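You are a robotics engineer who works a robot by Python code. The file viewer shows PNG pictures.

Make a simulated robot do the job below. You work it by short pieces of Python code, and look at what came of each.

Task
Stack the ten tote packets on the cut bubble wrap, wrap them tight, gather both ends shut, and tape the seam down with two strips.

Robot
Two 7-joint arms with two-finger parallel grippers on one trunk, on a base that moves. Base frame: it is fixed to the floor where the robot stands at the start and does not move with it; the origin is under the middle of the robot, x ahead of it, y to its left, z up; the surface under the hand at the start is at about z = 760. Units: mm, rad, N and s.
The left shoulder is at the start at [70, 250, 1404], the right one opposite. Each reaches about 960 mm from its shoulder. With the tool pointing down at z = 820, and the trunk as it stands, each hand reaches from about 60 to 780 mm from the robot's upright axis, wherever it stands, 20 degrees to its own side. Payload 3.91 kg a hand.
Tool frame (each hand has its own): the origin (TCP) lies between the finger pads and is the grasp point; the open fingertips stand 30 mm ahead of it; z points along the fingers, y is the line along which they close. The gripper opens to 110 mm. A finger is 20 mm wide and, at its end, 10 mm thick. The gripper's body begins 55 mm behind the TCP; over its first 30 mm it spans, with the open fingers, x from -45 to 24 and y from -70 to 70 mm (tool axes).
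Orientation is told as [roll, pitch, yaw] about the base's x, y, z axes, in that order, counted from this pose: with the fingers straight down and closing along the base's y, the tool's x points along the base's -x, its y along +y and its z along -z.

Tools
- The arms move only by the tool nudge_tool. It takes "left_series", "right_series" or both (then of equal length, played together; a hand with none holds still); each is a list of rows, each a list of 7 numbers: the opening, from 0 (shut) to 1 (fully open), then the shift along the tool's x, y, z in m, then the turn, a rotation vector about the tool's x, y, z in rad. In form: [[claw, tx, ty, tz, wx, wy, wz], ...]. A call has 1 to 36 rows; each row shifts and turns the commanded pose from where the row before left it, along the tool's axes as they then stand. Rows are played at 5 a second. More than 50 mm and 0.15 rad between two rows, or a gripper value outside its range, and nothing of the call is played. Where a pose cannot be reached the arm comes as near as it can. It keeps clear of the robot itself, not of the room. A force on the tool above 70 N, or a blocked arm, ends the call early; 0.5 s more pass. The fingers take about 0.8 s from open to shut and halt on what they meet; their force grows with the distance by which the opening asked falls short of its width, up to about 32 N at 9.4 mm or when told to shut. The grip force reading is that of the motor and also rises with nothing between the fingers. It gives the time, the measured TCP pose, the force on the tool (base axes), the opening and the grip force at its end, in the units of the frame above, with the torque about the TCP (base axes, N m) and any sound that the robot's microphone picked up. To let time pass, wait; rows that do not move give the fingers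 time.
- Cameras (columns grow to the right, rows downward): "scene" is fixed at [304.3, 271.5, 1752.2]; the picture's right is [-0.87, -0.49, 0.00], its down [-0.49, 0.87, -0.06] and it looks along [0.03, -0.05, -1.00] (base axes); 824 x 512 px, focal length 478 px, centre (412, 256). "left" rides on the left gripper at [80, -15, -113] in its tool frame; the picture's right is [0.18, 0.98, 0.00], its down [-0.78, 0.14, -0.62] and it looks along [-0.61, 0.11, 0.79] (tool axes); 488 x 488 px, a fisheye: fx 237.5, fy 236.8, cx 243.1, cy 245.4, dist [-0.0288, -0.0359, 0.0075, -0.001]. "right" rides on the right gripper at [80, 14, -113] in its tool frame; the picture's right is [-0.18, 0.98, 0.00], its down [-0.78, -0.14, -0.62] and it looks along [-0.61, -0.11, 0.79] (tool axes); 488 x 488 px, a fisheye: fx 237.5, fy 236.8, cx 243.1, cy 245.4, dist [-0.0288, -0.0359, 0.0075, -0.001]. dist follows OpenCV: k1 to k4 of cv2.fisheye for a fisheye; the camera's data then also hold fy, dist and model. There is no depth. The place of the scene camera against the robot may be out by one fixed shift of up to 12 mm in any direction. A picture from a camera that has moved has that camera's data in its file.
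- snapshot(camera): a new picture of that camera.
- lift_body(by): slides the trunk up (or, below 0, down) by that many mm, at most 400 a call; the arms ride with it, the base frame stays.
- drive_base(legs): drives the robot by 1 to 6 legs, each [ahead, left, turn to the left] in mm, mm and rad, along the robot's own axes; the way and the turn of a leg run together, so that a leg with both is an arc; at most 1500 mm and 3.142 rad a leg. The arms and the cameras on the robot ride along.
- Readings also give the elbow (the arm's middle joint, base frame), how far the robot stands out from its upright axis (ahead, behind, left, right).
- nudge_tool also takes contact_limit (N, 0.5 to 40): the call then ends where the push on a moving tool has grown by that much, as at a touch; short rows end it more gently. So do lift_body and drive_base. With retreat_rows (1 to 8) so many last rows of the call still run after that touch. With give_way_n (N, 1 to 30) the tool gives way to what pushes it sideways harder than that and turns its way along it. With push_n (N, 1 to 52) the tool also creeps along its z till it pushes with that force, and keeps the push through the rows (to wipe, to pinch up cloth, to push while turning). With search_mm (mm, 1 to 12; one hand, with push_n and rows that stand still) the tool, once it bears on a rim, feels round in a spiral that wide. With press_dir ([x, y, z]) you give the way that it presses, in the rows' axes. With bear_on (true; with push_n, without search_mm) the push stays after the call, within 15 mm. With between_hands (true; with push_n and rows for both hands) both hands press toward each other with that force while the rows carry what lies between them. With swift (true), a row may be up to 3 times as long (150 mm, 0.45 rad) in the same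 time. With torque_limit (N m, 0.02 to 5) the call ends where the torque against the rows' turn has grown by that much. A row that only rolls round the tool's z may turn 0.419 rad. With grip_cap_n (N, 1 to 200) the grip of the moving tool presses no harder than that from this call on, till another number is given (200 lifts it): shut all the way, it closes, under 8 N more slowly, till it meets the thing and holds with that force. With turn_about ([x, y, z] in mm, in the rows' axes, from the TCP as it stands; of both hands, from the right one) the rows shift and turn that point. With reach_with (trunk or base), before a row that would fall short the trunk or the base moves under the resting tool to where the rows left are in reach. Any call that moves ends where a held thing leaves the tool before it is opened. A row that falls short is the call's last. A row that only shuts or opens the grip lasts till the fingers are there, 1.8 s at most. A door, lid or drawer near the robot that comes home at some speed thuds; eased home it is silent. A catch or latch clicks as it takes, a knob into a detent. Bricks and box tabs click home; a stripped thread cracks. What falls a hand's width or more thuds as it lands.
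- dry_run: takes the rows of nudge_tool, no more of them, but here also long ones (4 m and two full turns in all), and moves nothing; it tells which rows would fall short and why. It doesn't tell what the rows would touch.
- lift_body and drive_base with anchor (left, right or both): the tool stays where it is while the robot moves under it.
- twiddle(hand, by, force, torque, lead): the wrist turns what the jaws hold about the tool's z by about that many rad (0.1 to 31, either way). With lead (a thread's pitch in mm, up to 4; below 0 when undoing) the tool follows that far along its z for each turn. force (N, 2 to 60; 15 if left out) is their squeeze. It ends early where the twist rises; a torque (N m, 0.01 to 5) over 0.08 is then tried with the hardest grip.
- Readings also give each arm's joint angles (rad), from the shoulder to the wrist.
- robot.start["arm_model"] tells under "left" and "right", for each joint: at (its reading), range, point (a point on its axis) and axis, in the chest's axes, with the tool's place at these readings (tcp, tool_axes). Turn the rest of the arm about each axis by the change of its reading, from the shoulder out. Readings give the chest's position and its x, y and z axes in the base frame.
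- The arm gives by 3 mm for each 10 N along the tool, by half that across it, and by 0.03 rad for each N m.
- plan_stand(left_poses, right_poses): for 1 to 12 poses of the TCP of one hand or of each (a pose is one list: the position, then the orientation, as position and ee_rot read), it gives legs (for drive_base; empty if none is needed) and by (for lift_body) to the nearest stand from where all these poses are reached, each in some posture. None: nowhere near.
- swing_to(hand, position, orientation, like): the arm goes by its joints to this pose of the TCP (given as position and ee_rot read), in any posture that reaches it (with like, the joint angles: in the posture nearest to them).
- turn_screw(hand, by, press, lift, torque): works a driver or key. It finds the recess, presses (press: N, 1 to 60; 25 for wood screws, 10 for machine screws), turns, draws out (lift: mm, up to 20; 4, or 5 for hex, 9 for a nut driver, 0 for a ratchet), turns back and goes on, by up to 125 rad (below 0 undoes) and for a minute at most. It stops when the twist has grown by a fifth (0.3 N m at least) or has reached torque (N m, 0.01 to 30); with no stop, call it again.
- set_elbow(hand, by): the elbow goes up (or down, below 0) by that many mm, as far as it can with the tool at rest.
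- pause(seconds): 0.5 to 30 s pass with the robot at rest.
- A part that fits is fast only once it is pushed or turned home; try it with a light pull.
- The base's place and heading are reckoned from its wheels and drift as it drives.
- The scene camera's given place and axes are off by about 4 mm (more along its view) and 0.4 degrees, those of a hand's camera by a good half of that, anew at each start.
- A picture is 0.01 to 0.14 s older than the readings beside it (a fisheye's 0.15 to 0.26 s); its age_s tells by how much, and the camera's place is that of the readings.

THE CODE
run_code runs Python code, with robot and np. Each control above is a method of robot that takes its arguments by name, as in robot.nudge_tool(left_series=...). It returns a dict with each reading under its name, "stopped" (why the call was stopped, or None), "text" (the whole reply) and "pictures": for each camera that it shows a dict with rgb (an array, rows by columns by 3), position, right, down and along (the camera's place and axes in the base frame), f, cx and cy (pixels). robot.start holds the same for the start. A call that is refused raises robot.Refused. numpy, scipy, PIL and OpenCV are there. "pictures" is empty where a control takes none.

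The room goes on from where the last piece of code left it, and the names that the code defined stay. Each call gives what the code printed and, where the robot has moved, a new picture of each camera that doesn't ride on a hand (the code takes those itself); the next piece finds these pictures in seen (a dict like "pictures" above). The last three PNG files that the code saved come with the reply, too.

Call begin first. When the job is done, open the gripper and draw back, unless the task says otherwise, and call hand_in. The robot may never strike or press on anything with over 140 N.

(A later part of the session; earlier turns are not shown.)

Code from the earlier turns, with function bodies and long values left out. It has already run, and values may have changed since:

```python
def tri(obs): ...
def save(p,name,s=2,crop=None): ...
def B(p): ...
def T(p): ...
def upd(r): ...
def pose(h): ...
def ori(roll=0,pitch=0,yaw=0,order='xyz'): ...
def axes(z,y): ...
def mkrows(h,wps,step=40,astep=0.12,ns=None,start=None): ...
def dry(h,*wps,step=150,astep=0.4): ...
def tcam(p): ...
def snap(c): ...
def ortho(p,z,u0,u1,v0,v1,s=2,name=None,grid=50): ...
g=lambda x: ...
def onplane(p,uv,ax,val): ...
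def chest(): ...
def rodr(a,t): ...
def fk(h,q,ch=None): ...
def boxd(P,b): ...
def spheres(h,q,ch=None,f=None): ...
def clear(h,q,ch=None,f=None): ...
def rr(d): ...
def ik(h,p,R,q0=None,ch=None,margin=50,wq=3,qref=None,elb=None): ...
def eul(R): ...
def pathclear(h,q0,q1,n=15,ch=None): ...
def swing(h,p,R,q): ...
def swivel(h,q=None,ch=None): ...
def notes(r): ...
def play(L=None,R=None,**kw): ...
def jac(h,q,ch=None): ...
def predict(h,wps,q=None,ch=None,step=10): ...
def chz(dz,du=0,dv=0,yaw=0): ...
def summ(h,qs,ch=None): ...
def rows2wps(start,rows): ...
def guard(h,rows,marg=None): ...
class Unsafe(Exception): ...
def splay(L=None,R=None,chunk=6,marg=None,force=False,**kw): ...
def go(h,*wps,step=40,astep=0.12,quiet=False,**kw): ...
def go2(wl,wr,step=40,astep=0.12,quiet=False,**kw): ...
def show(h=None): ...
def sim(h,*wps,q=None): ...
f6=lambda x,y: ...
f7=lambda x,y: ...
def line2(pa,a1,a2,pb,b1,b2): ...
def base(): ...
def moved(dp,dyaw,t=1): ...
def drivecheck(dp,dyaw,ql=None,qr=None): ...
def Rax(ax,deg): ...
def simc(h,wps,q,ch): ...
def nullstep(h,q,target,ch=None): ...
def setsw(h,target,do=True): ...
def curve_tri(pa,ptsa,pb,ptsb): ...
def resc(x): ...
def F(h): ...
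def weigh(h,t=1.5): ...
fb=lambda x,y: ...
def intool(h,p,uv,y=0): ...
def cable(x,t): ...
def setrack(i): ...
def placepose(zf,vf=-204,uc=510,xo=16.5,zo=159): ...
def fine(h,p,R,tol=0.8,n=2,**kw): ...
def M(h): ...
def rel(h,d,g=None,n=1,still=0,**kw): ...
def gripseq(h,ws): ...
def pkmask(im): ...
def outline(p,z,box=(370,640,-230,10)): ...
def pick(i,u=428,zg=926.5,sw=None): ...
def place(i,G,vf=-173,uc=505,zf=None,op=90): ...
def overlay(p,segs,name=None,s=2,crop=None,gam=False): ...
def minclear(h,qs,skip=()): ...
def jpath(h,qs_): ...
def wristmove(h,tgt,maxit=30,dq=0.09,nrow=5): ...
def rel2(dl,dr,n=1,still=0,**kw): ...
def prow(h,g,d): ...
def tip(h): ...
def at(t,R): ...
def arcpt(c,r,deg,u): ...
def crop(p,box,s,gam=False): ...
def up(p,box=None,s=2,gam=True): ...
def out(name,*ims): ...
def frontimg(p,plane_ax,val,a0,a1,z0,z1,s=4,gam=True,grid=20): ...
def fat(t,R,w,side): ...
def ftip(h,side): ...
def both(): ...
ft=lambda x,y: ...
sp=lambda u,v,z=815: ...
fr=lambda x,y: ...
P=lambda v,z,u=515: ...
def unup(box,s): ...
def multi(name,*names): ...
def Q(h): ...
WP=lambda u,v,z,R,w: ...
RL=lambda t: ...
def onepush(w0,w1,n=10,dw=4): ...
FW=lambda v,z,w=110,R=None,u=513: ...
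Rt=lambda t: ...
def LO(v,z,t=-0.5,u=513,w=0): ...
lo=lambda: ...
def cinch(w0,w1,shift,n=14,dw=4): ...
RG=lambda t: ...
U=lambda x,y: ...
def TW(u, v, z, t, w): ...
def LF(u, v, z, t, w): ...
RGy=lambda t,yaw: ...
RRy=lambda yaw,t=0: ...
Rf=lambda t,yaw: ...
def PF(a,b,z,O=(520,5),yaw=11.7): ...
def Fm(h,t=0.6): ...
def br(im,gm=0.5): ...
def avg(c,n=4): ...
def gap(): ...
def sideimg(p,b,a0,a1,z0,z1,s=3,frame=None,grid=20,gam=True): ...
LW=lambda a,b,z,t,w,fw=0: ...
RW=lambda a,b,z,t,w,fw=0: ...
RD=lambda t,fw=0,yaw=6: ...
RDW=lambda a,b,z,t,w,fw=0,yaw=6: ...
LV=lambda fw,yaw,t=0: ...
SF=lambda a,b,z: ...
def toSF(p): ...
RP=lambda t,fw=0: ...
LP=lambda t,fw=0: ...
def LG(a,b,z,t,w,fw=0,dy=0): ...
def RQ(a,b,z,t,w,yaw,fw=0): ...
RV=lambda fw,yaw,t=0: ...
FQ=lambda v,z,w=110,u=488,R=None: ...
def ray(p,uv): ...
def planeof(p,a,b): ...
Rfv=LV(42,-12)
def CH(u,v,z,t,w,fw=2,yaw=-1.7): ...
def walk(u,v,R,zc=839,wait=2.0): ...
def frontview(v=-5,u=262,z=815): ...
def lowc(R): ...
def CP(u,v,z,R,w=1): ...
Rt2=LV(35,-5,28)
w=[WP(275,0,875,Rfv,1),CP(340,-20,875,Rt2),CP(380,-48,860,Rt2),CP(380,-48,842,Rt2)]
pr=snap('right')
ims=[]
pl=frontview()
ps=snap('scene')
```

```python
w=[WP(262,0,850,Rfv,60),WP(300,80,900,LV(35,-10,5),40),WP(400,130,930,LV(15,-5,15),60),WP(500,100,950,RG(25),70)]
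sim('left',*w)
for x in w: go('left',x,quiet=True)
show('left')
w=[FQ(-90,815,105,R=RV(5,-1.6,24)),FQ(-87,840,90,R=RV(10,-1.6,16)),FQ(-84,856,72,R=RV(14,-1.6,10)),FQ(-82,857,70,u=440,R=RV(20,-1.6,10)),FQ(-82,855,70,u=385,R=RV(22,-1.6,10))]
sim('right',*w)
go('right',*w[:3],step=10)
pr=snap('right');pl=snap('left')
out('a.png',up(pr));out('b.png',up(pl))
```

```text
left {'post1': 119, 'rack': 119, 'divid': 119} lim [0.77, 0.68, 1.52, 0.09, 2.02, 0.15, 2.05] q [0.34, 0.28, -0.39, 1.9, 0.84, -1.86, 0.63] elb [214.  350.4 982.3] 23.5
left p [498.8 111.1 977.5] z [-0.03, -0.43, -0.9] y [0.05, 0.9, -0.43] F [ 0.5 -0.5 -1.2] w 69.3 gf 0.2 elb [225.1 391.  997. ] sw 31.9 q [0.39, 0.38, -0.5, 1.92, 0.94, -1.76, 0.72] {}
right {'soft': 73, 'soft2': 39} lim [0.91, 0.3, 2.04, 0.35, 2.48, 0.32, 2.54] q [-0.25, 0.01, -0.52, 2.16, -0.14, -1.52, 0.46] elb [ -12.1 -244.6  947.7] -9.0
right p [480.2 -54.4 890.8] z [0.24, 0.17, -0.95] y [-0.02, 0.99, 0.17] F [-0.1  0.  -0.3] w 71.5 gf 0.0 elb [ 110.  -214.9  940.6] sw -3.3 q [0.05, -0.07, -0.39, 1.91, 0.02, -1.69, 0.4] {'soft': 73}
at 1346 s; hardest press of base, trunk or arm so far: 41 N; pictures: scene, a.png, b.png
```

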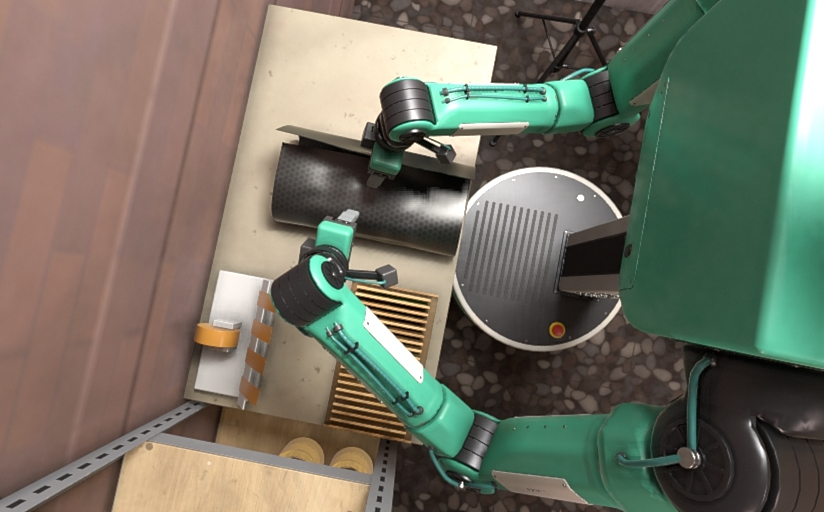

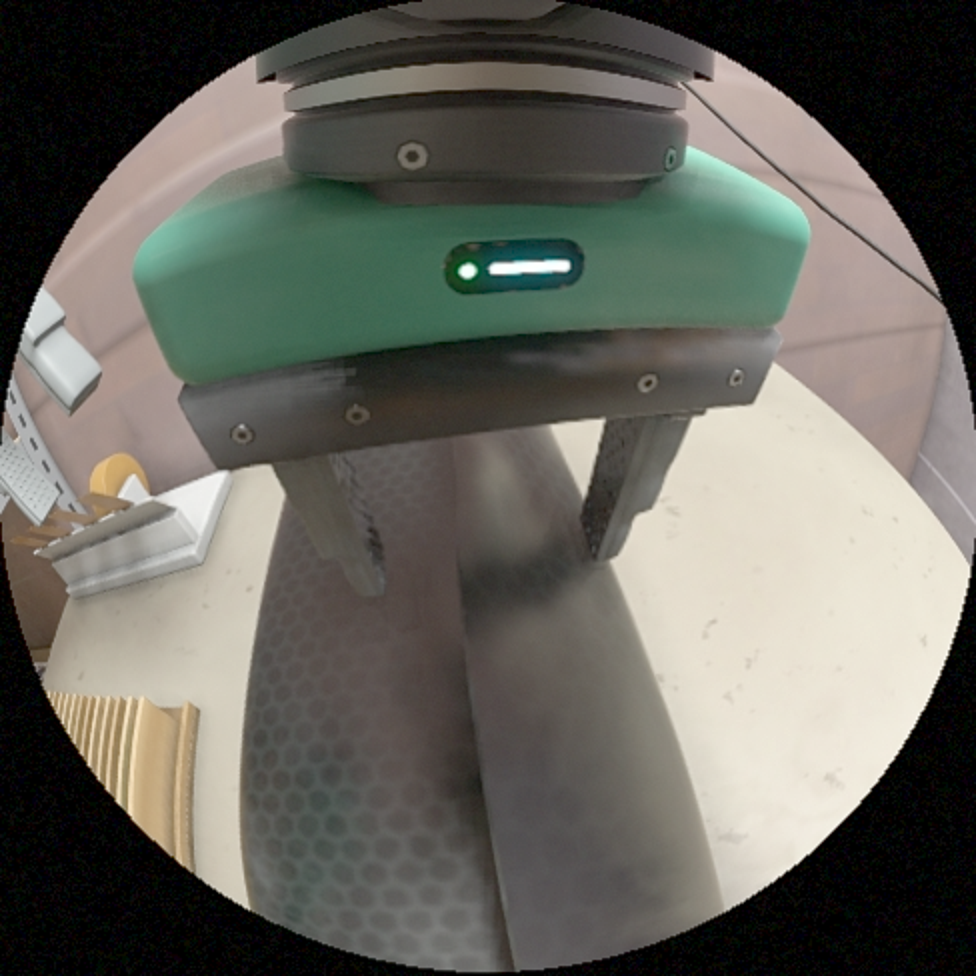

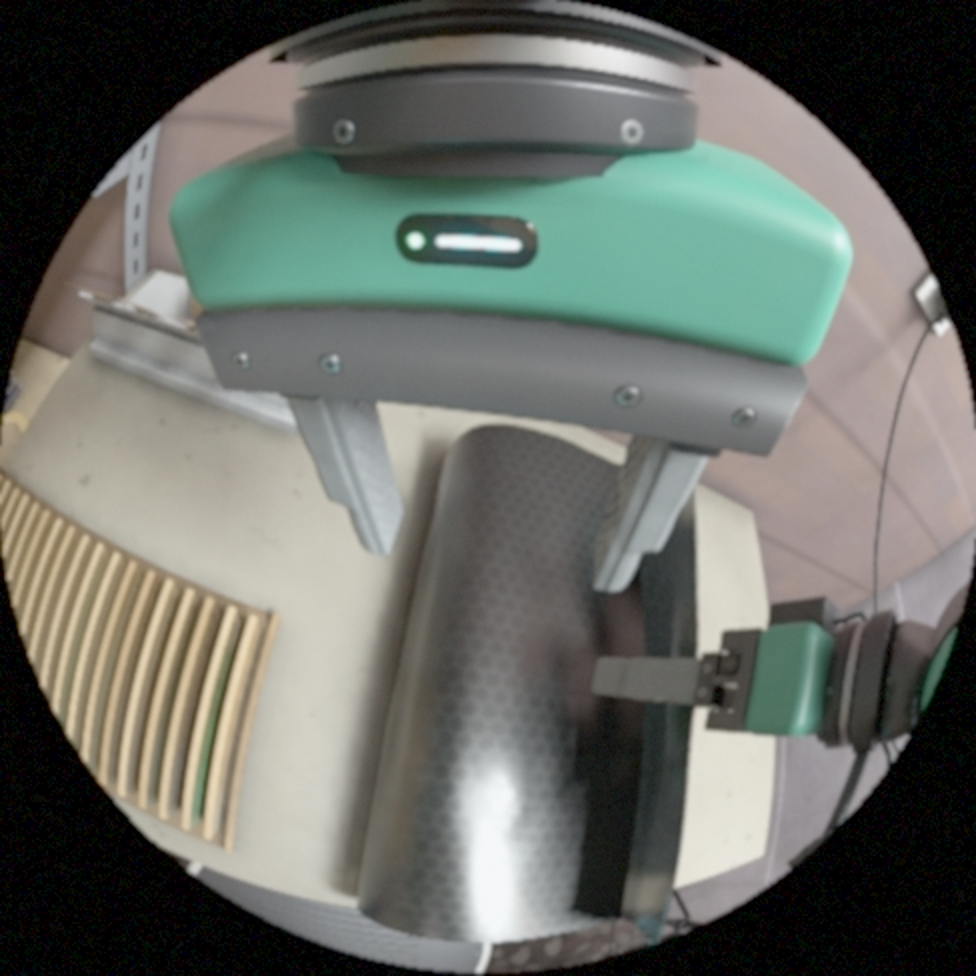

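```python
go('right',FQ(-80,856,70,u=440,R=RV(20,-1.6,10)),FQ(-76,854,70,u=390,R=RV(22,-1.6,10)),step=15)
go('left',WP(500,-15,945,RGy(30,-1),70))
pr=snap('right');pl=snap('left')
out('a.png',up(pr));out('b.png',up(pl))
```

```text
right p [376.1 -46.6 888.6] z [0.37, 0.16, -0.91] y [-0.03, 0.99, 0.16] F [0.4 0.2 0.1] w 69.7 gf 0.1 elb [  -8.5 -239.3  943.9] sw -9.4 q [-0.24, 0.0, -0.53, 2.15, -0.15, -1.52, 0.47] {'soft': 71, 'soft2': 43}
left p [500.2   1.4 969.3] z [-0.01, -0.5, -0.87] y [0.01, 0.87, -0.5] F [0.1 0.1 0.2] w 69.3 gf 0.1 elb [240.4 316.1 983.8] sw 24.2 q [0.41, 0.19, -0.61, 1.84, 0.82, -1.68, 0.84] {}
at 1353 s; hardest press of base, trunk or arm so far: 41 N; pictures: scene, a.png, b.png
```

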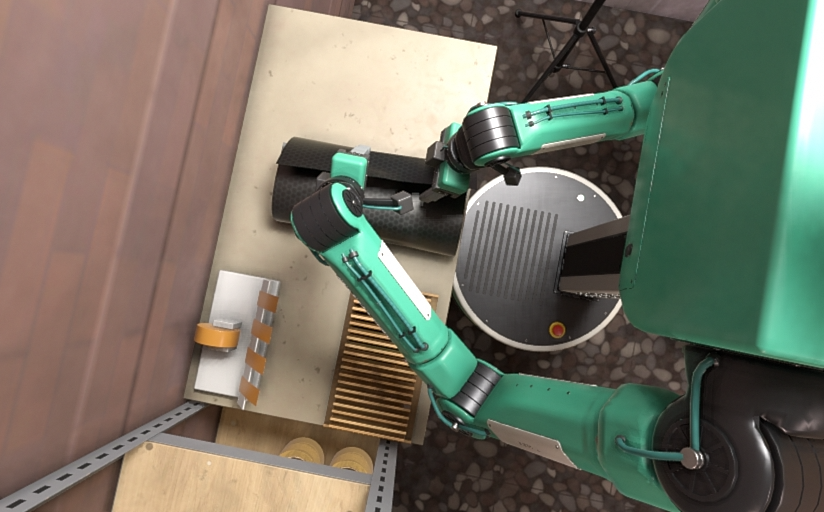

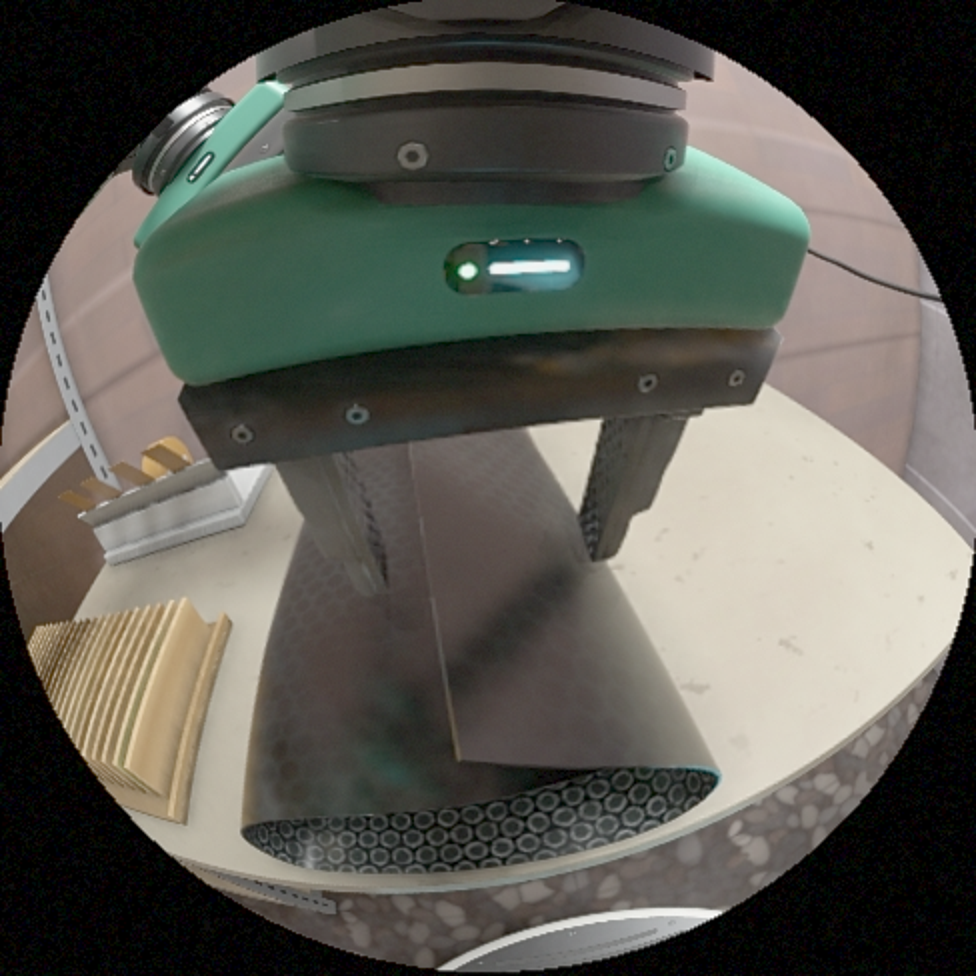

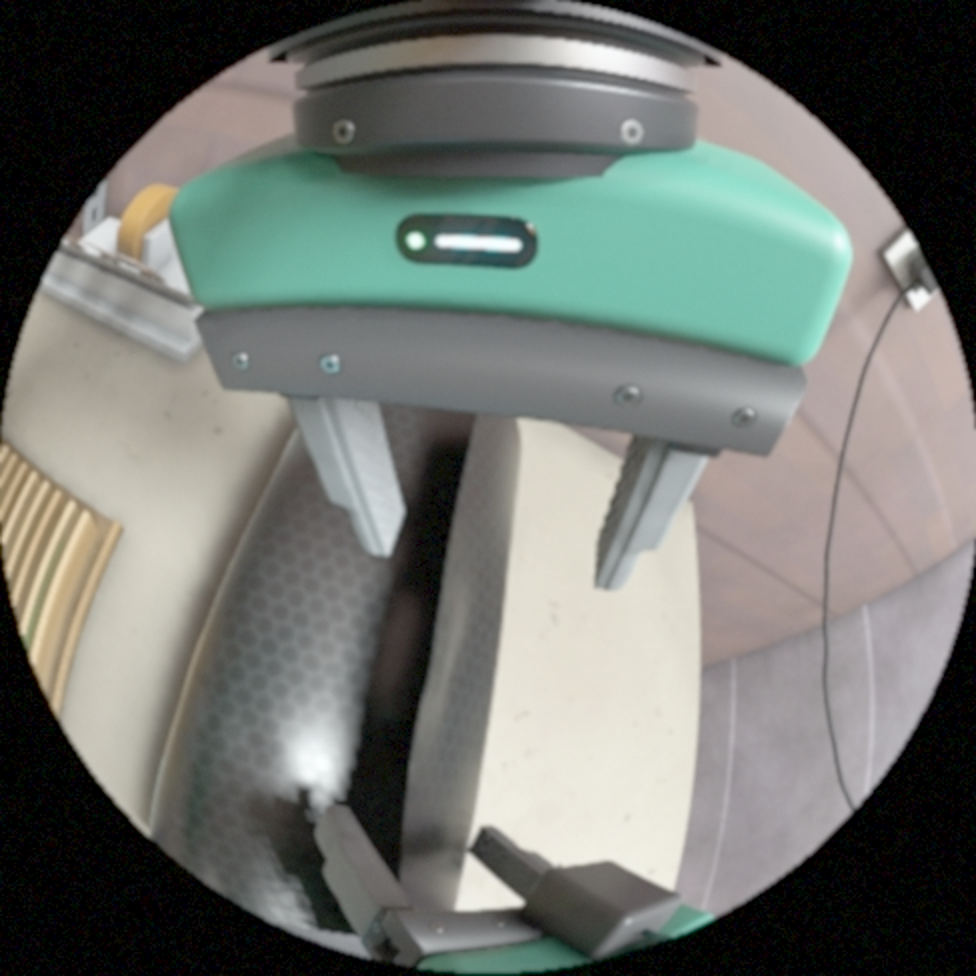

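```python
o1,n1=planeof(pr,(411,445),(458,758))
E=[]
for xy in[(470,430),(447,560),(430,660),(405,770)]:
    d=ray(pl,U(*xy));o=np.array(pl['position']);t=((o1-o)@n1)/(d@n1);E.append(o+t*d);print(xy,E[-1].round(1))
E=np.array(E)[::-1];ev=np.interp(490,E[:,0],E[:,1]);ez=np.interp(490,E[:,0],E[:,2]);print(ev,ez)
t_=48;Rg=RGy(t_,-0.5);zt=Rg[:,2]
e=np.array([490,ev,ez])
w=[WP(*(e-25*zt),Rg,50),WP(*(e+22*zt),Rg,44)]
sim('left',*w);print(w[1][0])
```

```text
(470, 430) [603.3 -12.  888.2]
(447, 560) [520.8 -17.5 889.6]
(430, 660) [472.1 -20.6 890.1]
(405, 770) [422.1 -22.7 884.9]
-19.456110816963523 889.8956270116088
left {'rack': 108, 'divid': 108} lim [1.38, 0.58, 1.95, 0.68, 1.82, 0.33, 2.17] q [0.23, 0.18, -0.51, 1.68, 0.99, -1.35, 0.53] elb [174.5 309.5 959.4] 18.9
[490.1 -13.5 895.2]
at 1353 s; hardest press of base, trunk or arm so far: 41 N; pictures: none, as the robot has not moved
```

```python
Rg=RGy(52,-0.5);zt=Rg[:,2]
go('left',WP(*(e-28*zt),Rg,46),WP(*(e+23*zt),Rg,40),step=15)
gripseq('left',[20,8,0,0]);show('left')
Rq2=RV(22,-1.6,10)
go('right',WP(384,-44,885,Rq2,70),WP(380,-60,915,Rq2,70),WP(400,-130,915,RV(20,-1.6,12),50),WP(420,-150,890,RV(20,0,15),20),step=25)
pr=snap('right');pl=snap('left');ps=snap('scene')
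out('a.png',up(pr));out('b.png',up(pl));out('c.png',ortho(ps,800,230,700,-160,140,2))
```

```text
left p [489.7 -16.  896.7] z [-0.01, -0.79, -0.62] y [0.01, 0.62, -0.79] F [ 0.4 -0.4  0.1] w 40.4 gf 0.1 elb [168.3 311.2 956.5] sw 18.0 q [0.21, 0.17, -0.49, 1.68, 1.04, -1.32, 0.49] {}
left p [489.5 -16.  897. ] z [-0.01, -0.79, -0.62] y [0.01, 0.62, -0.79] F [ 0.6  0.4 -0.2] w 4.3 gf 6.1 elb [168.3 311.2 956.5] sw 18.0 q [0.21, 0.17, -0.49, 1.68, 1.04, -1.33, 0.49] {}
right p [ 411.8 -157.7  914.8] z [0.33, 0.25, -0.91] y [-0.09, 0.97, 0.24] F [-0.3  0.6 -0.4] w 19.9 gf 0.0 elb [  18.5 -296.2  948.4] sw 6.3 q [-0.18, 0.13, -0.21, 2.23, 0.25, -1.61, 0.26] {'soft': 32, 'soft2': 31}
at 1364 s; hardest press of base, trunk or arm so far: 41 N; pictures: scene, a.png, b.png, c.png
```

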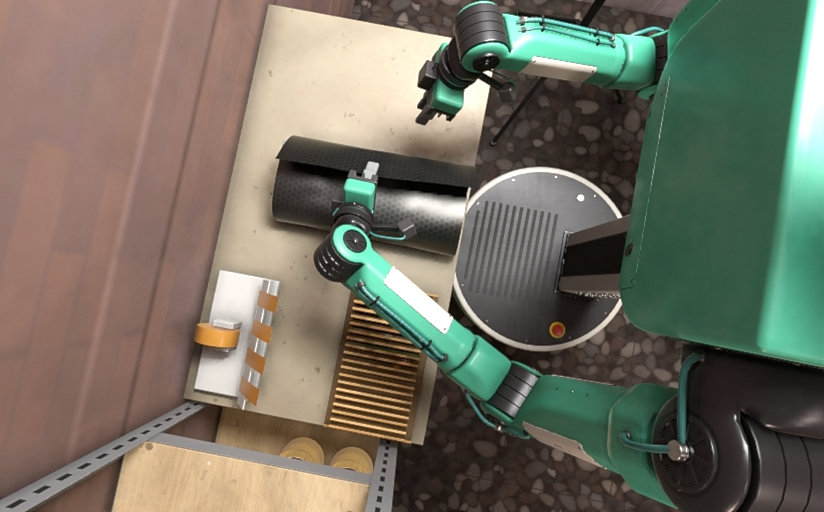

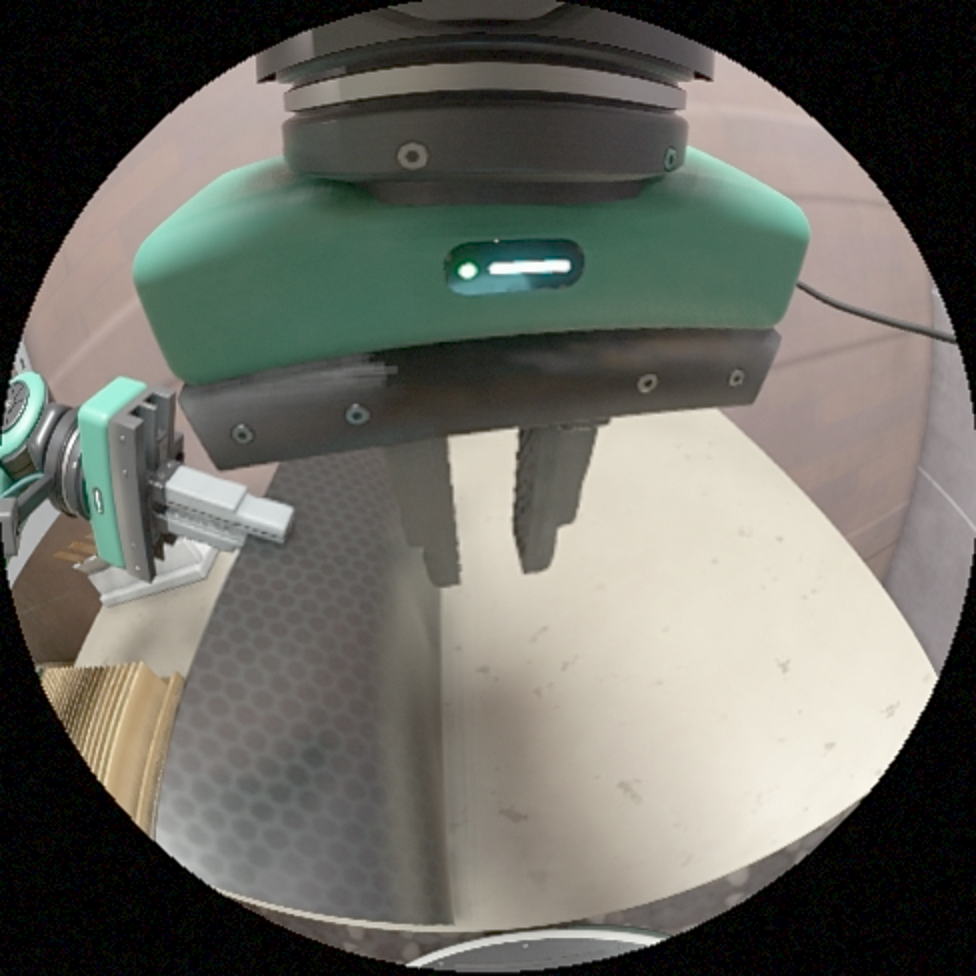

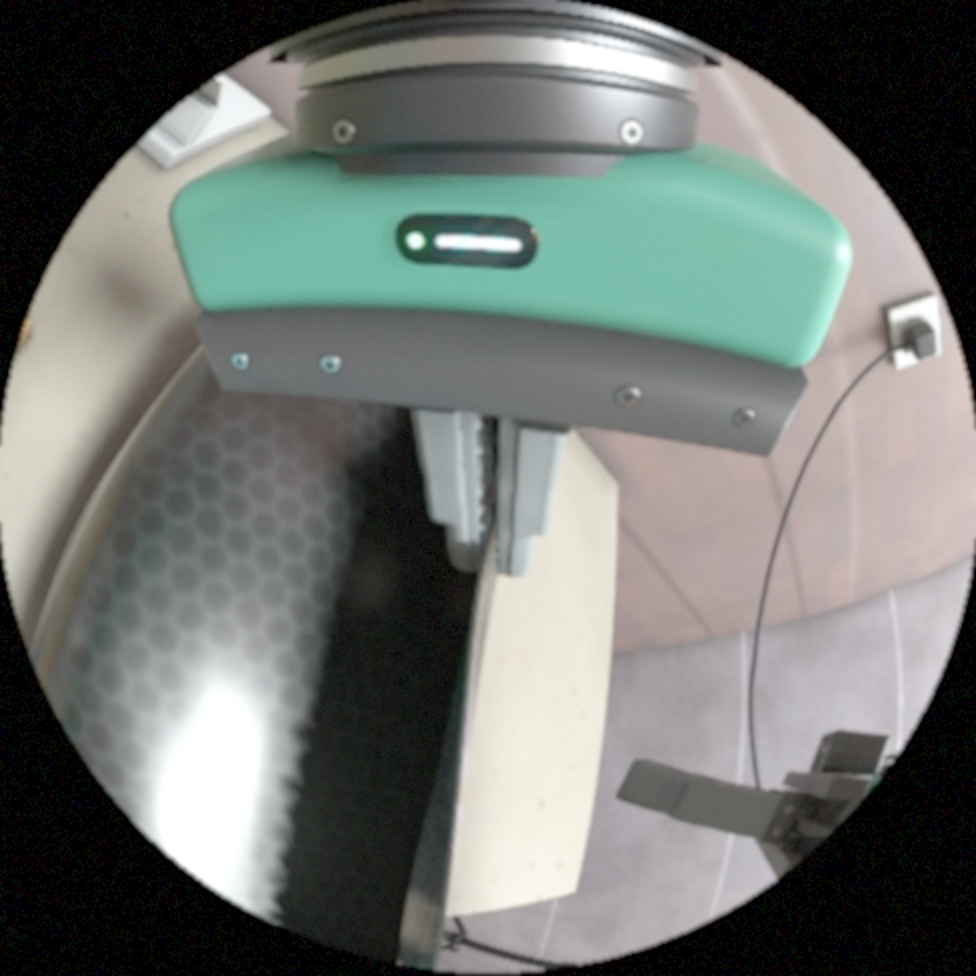

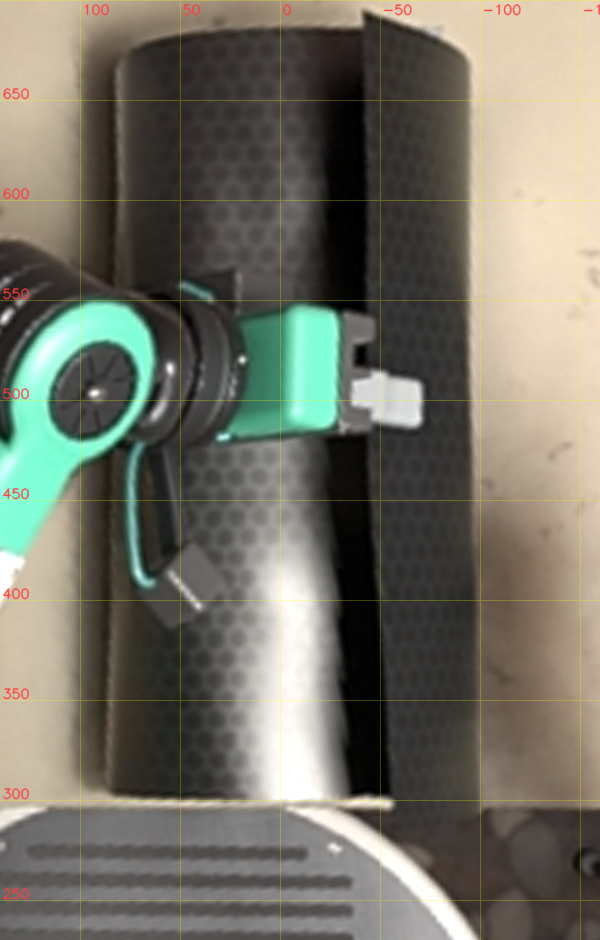

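```python
go('right',WP(470,-135,895,RV(14,0,12),20))
gripseq('left',[0,0,0])
Y=-0.5
go('left',WP(490,-30,888,RGy(48,Y),0),WP(490,-17,880,RGy(54,Y),0),WP(490,-8,869,RGy(60,Y),0),WP(490,-3,858,RGy(64,Y),0),step=6,astep=0.06)
print(Fm('left'))
for nm,w in dict(
 top=[WP(400,-60,920,RV(20,0,5),110),WP(335,0,900,RV(20,0,0),110),WP(335,0,768,RV(10,0,0),110)],
 topv=[WP(400,-60,920,RV(20,0,5),110),WP(335,0,900,RV(20,0,0),110),WP(335,0,768,RV(0,0,0),110)],
 ear=[WP(400,-100,900,RV(20,0,5),110),WP(335,-100,800,RV(10,0,10),110)],
 front=[WP(400,-60,920,RV(20,0,5),110),WP(300,0,900,RV(35,8,0),110),WP(262,0,815,RV(42,12,0),110)],
 far=[WP(560,-100,920,RV(15,0,5),110),WP(640,0,900,RV(10,0,0),110),WP(640,0,768,RV(0,0,0),110)]).items():
    print(nm,end=' ');sim('right',*w)
pr=snap('right');pl=snap('left');ps=snap('scene')
out('a.png',up(pr));out('c.png',ortho(ps,800,230,700,-160,140,2))
```

```text
right p [ 461.7 -143.   924.2] z [0.23, 0.22, -0.95] y [-0.06, 0.98, 0.21] F [-1.  -0.2 -0.3] w 19.9 gf 0.1 elb [  96.9 -271.2  940.9] sw 5.4 q [0.02, 0.08, -0.24, 2.09, 0.23, -1.79, 0.31] {'soft': 62}
left p [491.3  25.  871. ] z [-0.0, -0.9, -0.44] y [0.01, 0.44, -0.9] F [ 0.6 -0.3  0. ] w 4.3 gf 6.8 elb [139.7 323.3 951.9] sw 18.6 q [0.14, 0.2, -0.37, 1.57, 1.31, -1.28, 0.21] {'rack': 63, 'divid': 63, 'tape': 78}
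(array([-0.1,  0.3, -0.2]), array([-10., -28.,  30.]))
top right {'soft': 62, 'soft2': 63} lim [0.94, 0.35, 1.76, 0.28, 2.44, 0.2, 2.36] q [-0.2, -0.03, -0.69, 1.87, -0.26, -1.59, 0.64] elb [   5.4 -225.5  945. ] -12.5
topv right {'soft': 62, 'soft2': 73} lim [0.96, 0.31, 1.76, 0.28, 2.44, 0.2, 2.39] q [-0.15, -0.1, -0.61, 1.81, -0.17, -1.74, 0.57] elb [  26.6 -200.8  944.5] -13.1
ear right {'soft': 42, 'soft2': -10} lim [0.84, 0.47, 2.1, 0.27, 2.63, 0.22, 2.57] q [-0.31, 0.11, -0.41, 2.11, 0.06, -1.55, 0.41] elb [ -36.2 -288.4  955. ] -2.3
front right {'soft': -13, 'soft2': -72} lim [0.73, 0.41, 1.58, 0.23, 2.1, 0.2, 2.1] q [-0.43, 0.27, -0.99, 2.08, -0.76, -1.12, 0.9] elb [ -81.7 -342.7  980.1] -23.4
far right {'wall': 118, 'soft': 62, 'soft2': 91} lim [1.17, 0.18, 2.14, 0.43, 2.63, 0.18, 2.54] q [0.61, -0.22, -0.38, 0.87, 0.04, -1.51, 0.44] elb [ 306.2 -154.8 1031.3] 2.9
at 1371 s; hardest press of base, trunk or arm so far: 41 N; pictures: scene, a.png, c.png
```

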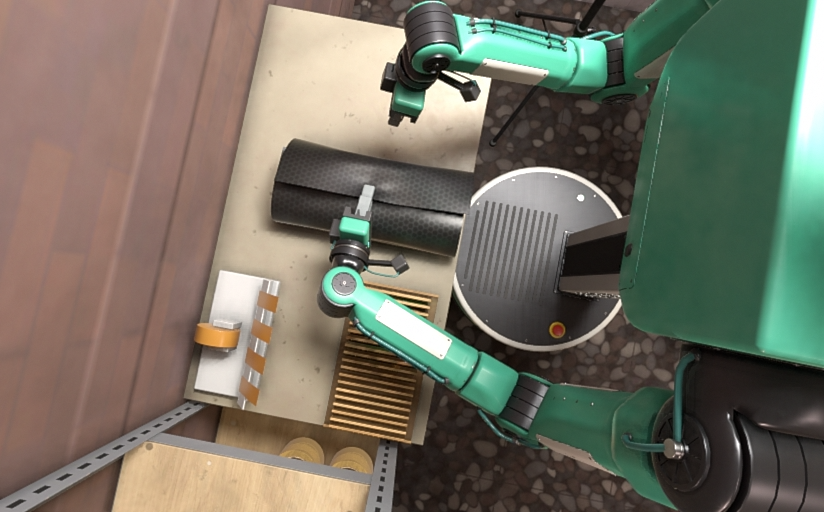

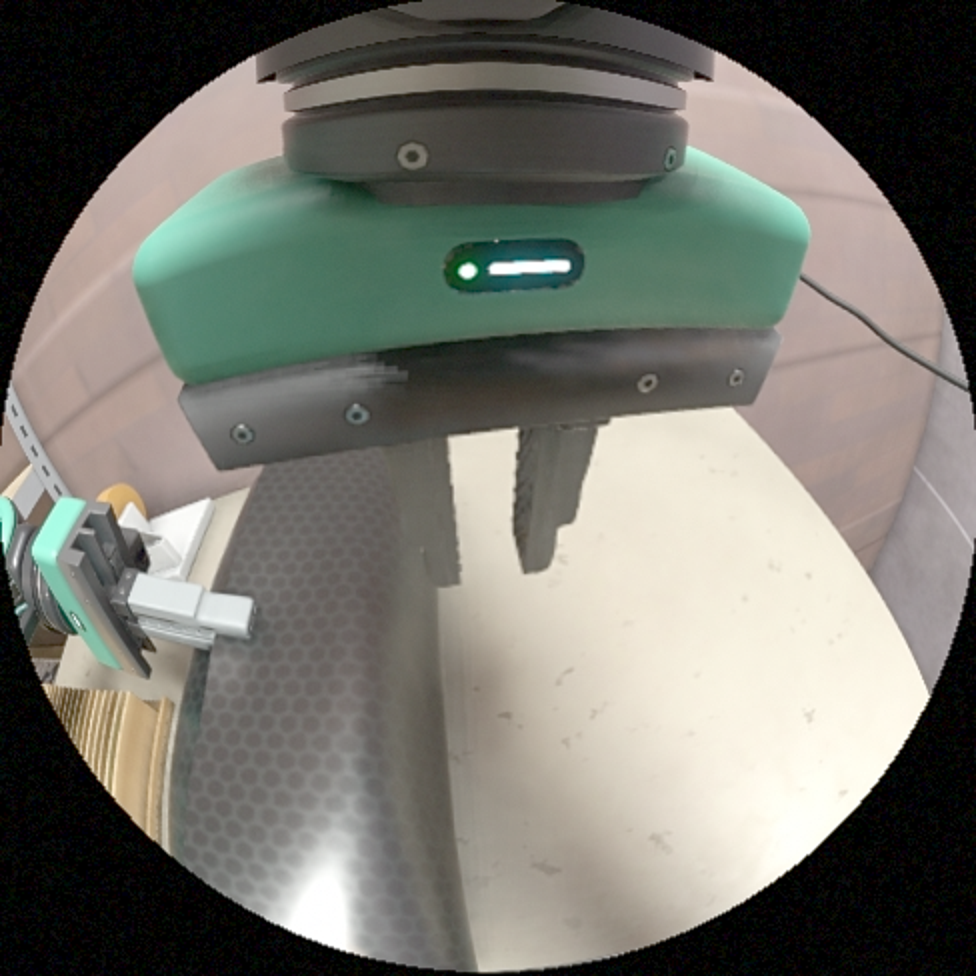

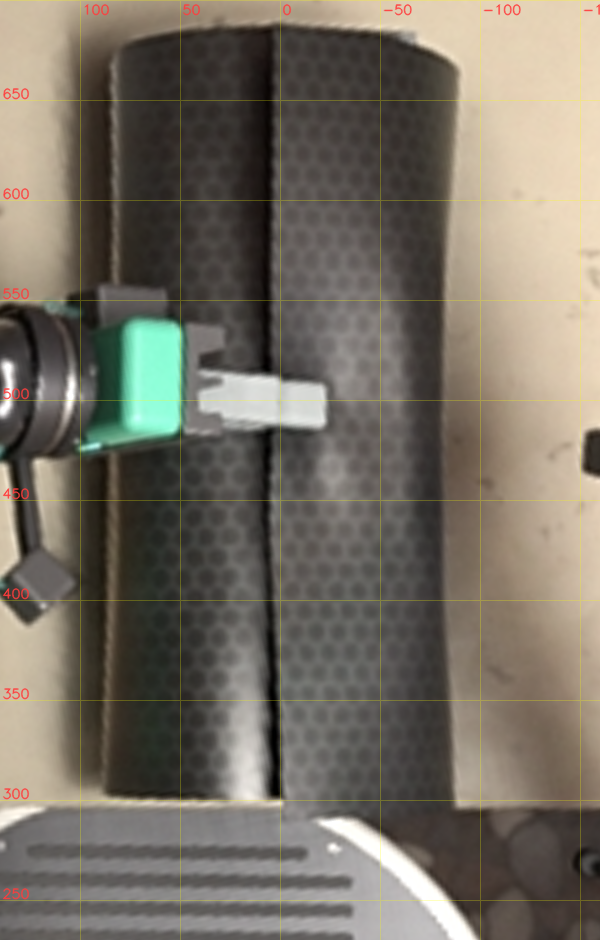

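```python
notes(upd(robot.lift_body(by=80,anchor='both')))
show('left');show('right')
for nm,w in dict(
 top=[WP(400,-60,920,RV(20,0,5),110),WP(335,0,900,RV(20,0,0),110),WP(335,0,768,RV(10,0,0),110)],
 ear=[WP(400,-100,900,RV(15,0,5),110),WP(335,-100,770,RV(0,0,0),110)],
 fin=[WP(400,-80,900,RV(10,0,25),110),WP(330,-45,810,RV(0,0,45),110)],
 view=[WP(400,-60,920,RV(20,0,5),110),WP(300,10,870,RV(30,10,0),110)],
 front=[WP(400,-60,920,RV(20,0,5),110),WP(300,0,900,RV(35,8,0),110),WP(262,0,815,RV(42,12,0),110)],
 far=[WP(560,-100,920,RV(15,0,5),110),WP(640,0,900,RV(10,0,0),110),WP(640,0,768,RV(0,0,0),110)]).items():
    print(nm,end=' ');sim('right',*w)
```

```text
left p [490.7  24.6 869.7] z [-0.0, -0.9, -0.43] y [0.01, 0.43, -0.9] F [0.6 0.4 0.1] w 4.3 gf 6.0 elb [ 147.2  307.6 1029.1] sw 17.4 q [0.14, 0.16, -0.37, 1.34, 1.35, -1.22, -0.01] {'rack': 63, 'divid': 63, 'tape': 78}
right p [ 461.9 -142.8  923.7] z [0.23, 0.21, -0.95] y [-0.05, 0.98, 0.21] F [-0.8 -0.6  0.5] w 19.9 gf 0.1 elb [  68.8 -279.2 1020.4] sw 5.5 q [-0.05, 0.09, -0.25, 1.93, 0.22, -1.56, 0.26] {'soft': 50}
top right {'soft': 50, 'soft2': 54} lim [0.84, 0.32, 1.87, 0.43, 2.41, 0.45, 2.41] q [-0.24, -0.09, -0.59, 1.66, -0.3, -1.36, 0.6] elb [  -8.3 -205.6 1028.4] -19.2
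ear right {'soft': 50, 'soft2': 38} lim [0.93, 0.43, 2.14, 0.46, 2.65, 0.41, 2.58] q [-0.22, 0.03, -0.42, 1.74, -0.07, -1.53, 0.42] elb [  -0.9 -252.6 1024.4] -6.9
fin right {'table': 119, 'soft': 50, 'soft2': 19} lim [0.85, 0.42, 2.32, 0.49, 2.09, 0.44, 2.74] q [-0.3, 0.02, -0.15, 1.75, 0.77, -1.38, 0.02] elb [ -30.4 -256.6 1030.8] -2.8
view right {'soft': 50, 'soft2': 3} lim [0.72, 0.4, 1.79, 0.43, 2.32, 0.45, 2.42] q [-0.43, 0.05, -0.77, 2.0, -0.54, -1.21, 0.58] elb [ -83.9 -256.6 1048.7] -25.5
front right {'soft': 31, 'soft2': -39} lim [0.62, 0.4, 1.77, 0.4, 2.02, 0.45, 2.12] q [-0.54, 0.15, -0.8, 1.85, -0.84, -0.82, 0.89] elb [-121.2 -298.5 1069.6] -36.6
far right {'wall': 118, 'soft': 50, 'soft2': 85} lim [1.1, 0.13, 2.16, 0.44, 2.65, 0.38, 2.55] q [0.69, -0.27, -0.34, 0.48, 0.02, -1.21, 0.42] elb [ 329.8 -138.9 1135.7] 1.6
at 1373 s; hardest press of base, trunk or arm so far: 41 N; pictures: scene
```

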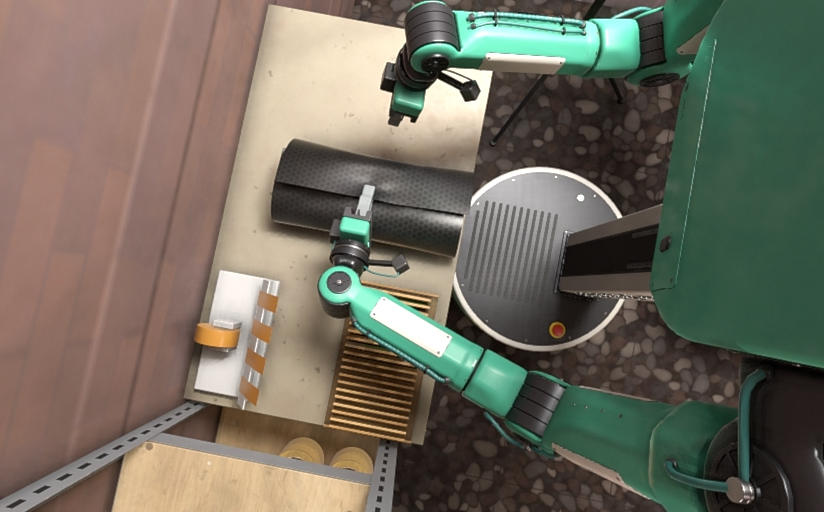

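```python
notes(upd(robot.lift_body(by=-80,anchor='both')))
show('left')
w=[WP(400,-70,915,RV(20,0,5),100),WP(330,-5,895,RV(20,0,0),100),WP(305,0,880,RV(22,3,0),100)]
sim('right',*w)
for x in w: go('right',x,quiet=True)
show('right')
pr=avg('right',2)
out('a.png',br(up(pr),0.7));out('b.png',br(frontimg(pr,0,300,-130,130,745,885,4),0.7))
```

```text
left p [492.2  23.9 868.8] z [-0.01, -0.9, -0.44] y [0.01, 0.44, -0.9] F [-0.2 -0.3 -0.5] w 4.3 gf 6.2 elb [141.2 323.8 954.9] sw 18.6 q [0.14, 0.2, -0.37, 1.57, 1.31, -1.27, 0.21] {'rack': 64, 'divid': 64, 'tape': 78}
right {'soft': 63, 'soft2': 31} lim [0.87, 0.36, 1.71, 0.28, 2.4, 0.22, 2.37] q [-0.28, 0.02, -0.85, 2.19, -0.46, -1.68, 0.63] elb [ -29.1 -242.8  953.5] -15.3
right p [292.9  -1.7 906.9] z [0.37, 0.01, -0.93] y [-0.05, 1.0, -0.0] F [-0.4 -0.9 -0.1] w 99.7 gf 0.1 elb [ -30.3 -248.   952.3] sw -15.1 q [-0.28, 0.02, -0.86, 2.2, -0.46, -1.69, 0.64] {'soft': 72, 'soft2': 28}
at 1379 s; hardest press of base, trunk or arm so far: 41 N; pictures: scene, a.png, b.png
```

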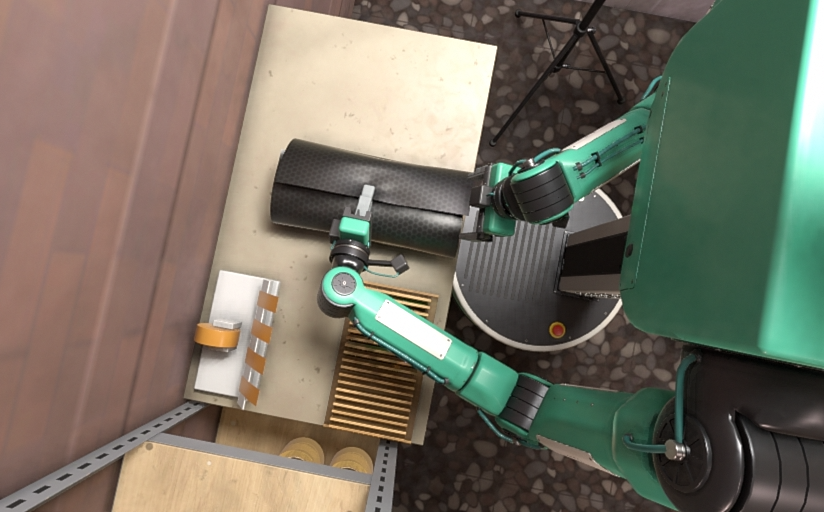

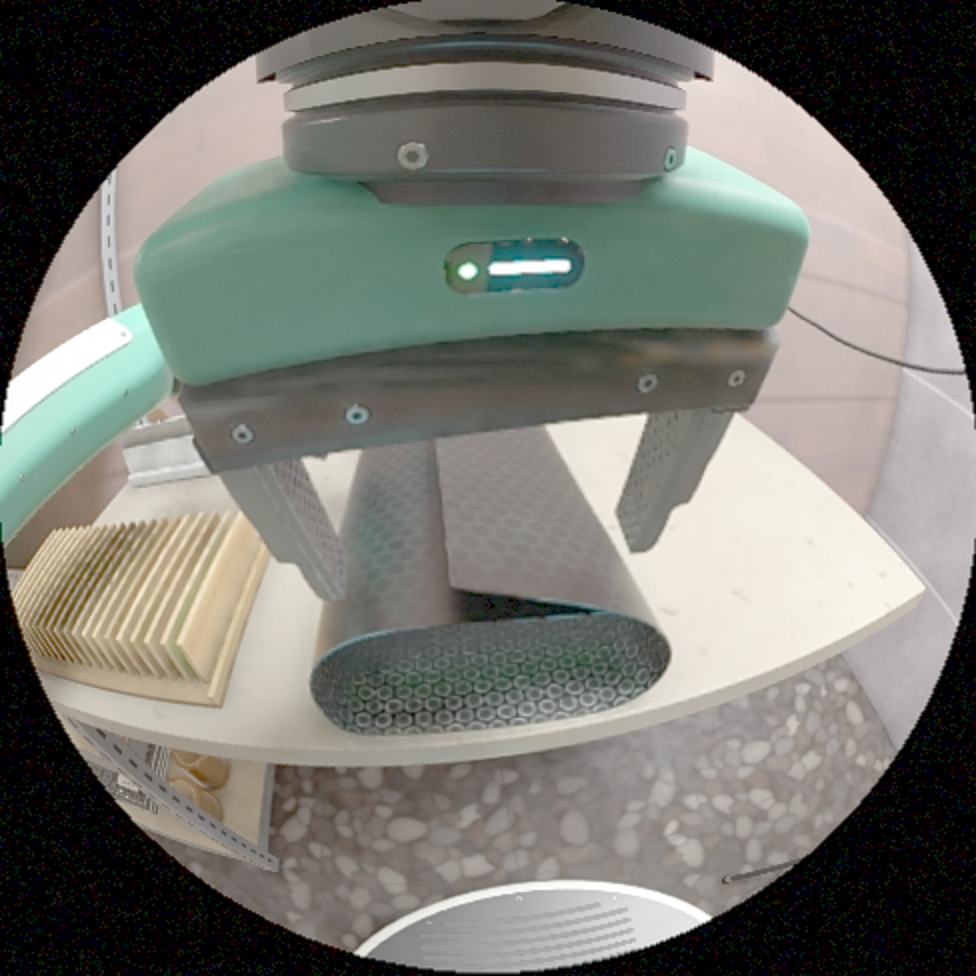

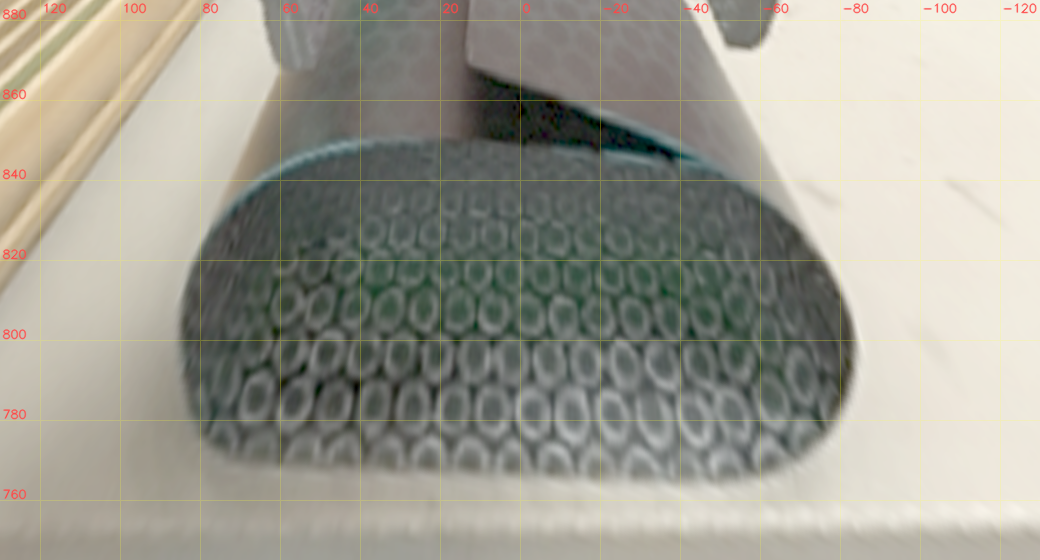

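```python
Rc=RV(20,0,0)
w0=[WP(320,68,880,Rc,70),WP(325,68,852,Rc,70)]
w1=[WP(330,68,830,Rc,70),WP(340,68,805,Rc,70),WP(355,68,785,Rc,70),WP(366,68,778,Rc,70)]
sim('right',*w0,*w1)
go('right',*w0,quiet=True)
go('right',*w1[:2],step=12)
pr=snap('right');pl=snap('left')
out('a.png',br(up(pr),0.7));out('b.png',up(pl))
```

```text
right {'rack': 103, 'soft': 72, 'soft2': 28, 'divid': 103} lim [0.87, 0.25, 1.67, 0.31, 2.34, 0.28, 2.25] q [-0.14, -0.12, -0.8, 1.74, -0.43, -1.47, 0.75] elb [  26.  -188.5  946.9] -14.3
right p [331.3  69.8 835.8] z [0.34, 0.01, -0.94] y [-0.0, 1.0, 0.01] F [ 0.3 -0.4  0.1] w 70.0 gf 0.1 elb [   4.7 -191.5  947.7] sw -17.0 q [-0.2, -0.11, -0.84, 1.86, -0.46, -1.54, 0.74] {'soft': 73}
at 1382 s; hardest press of base, trunk or arm so far: 41 N; pictures: scene, a.png, b.png
```

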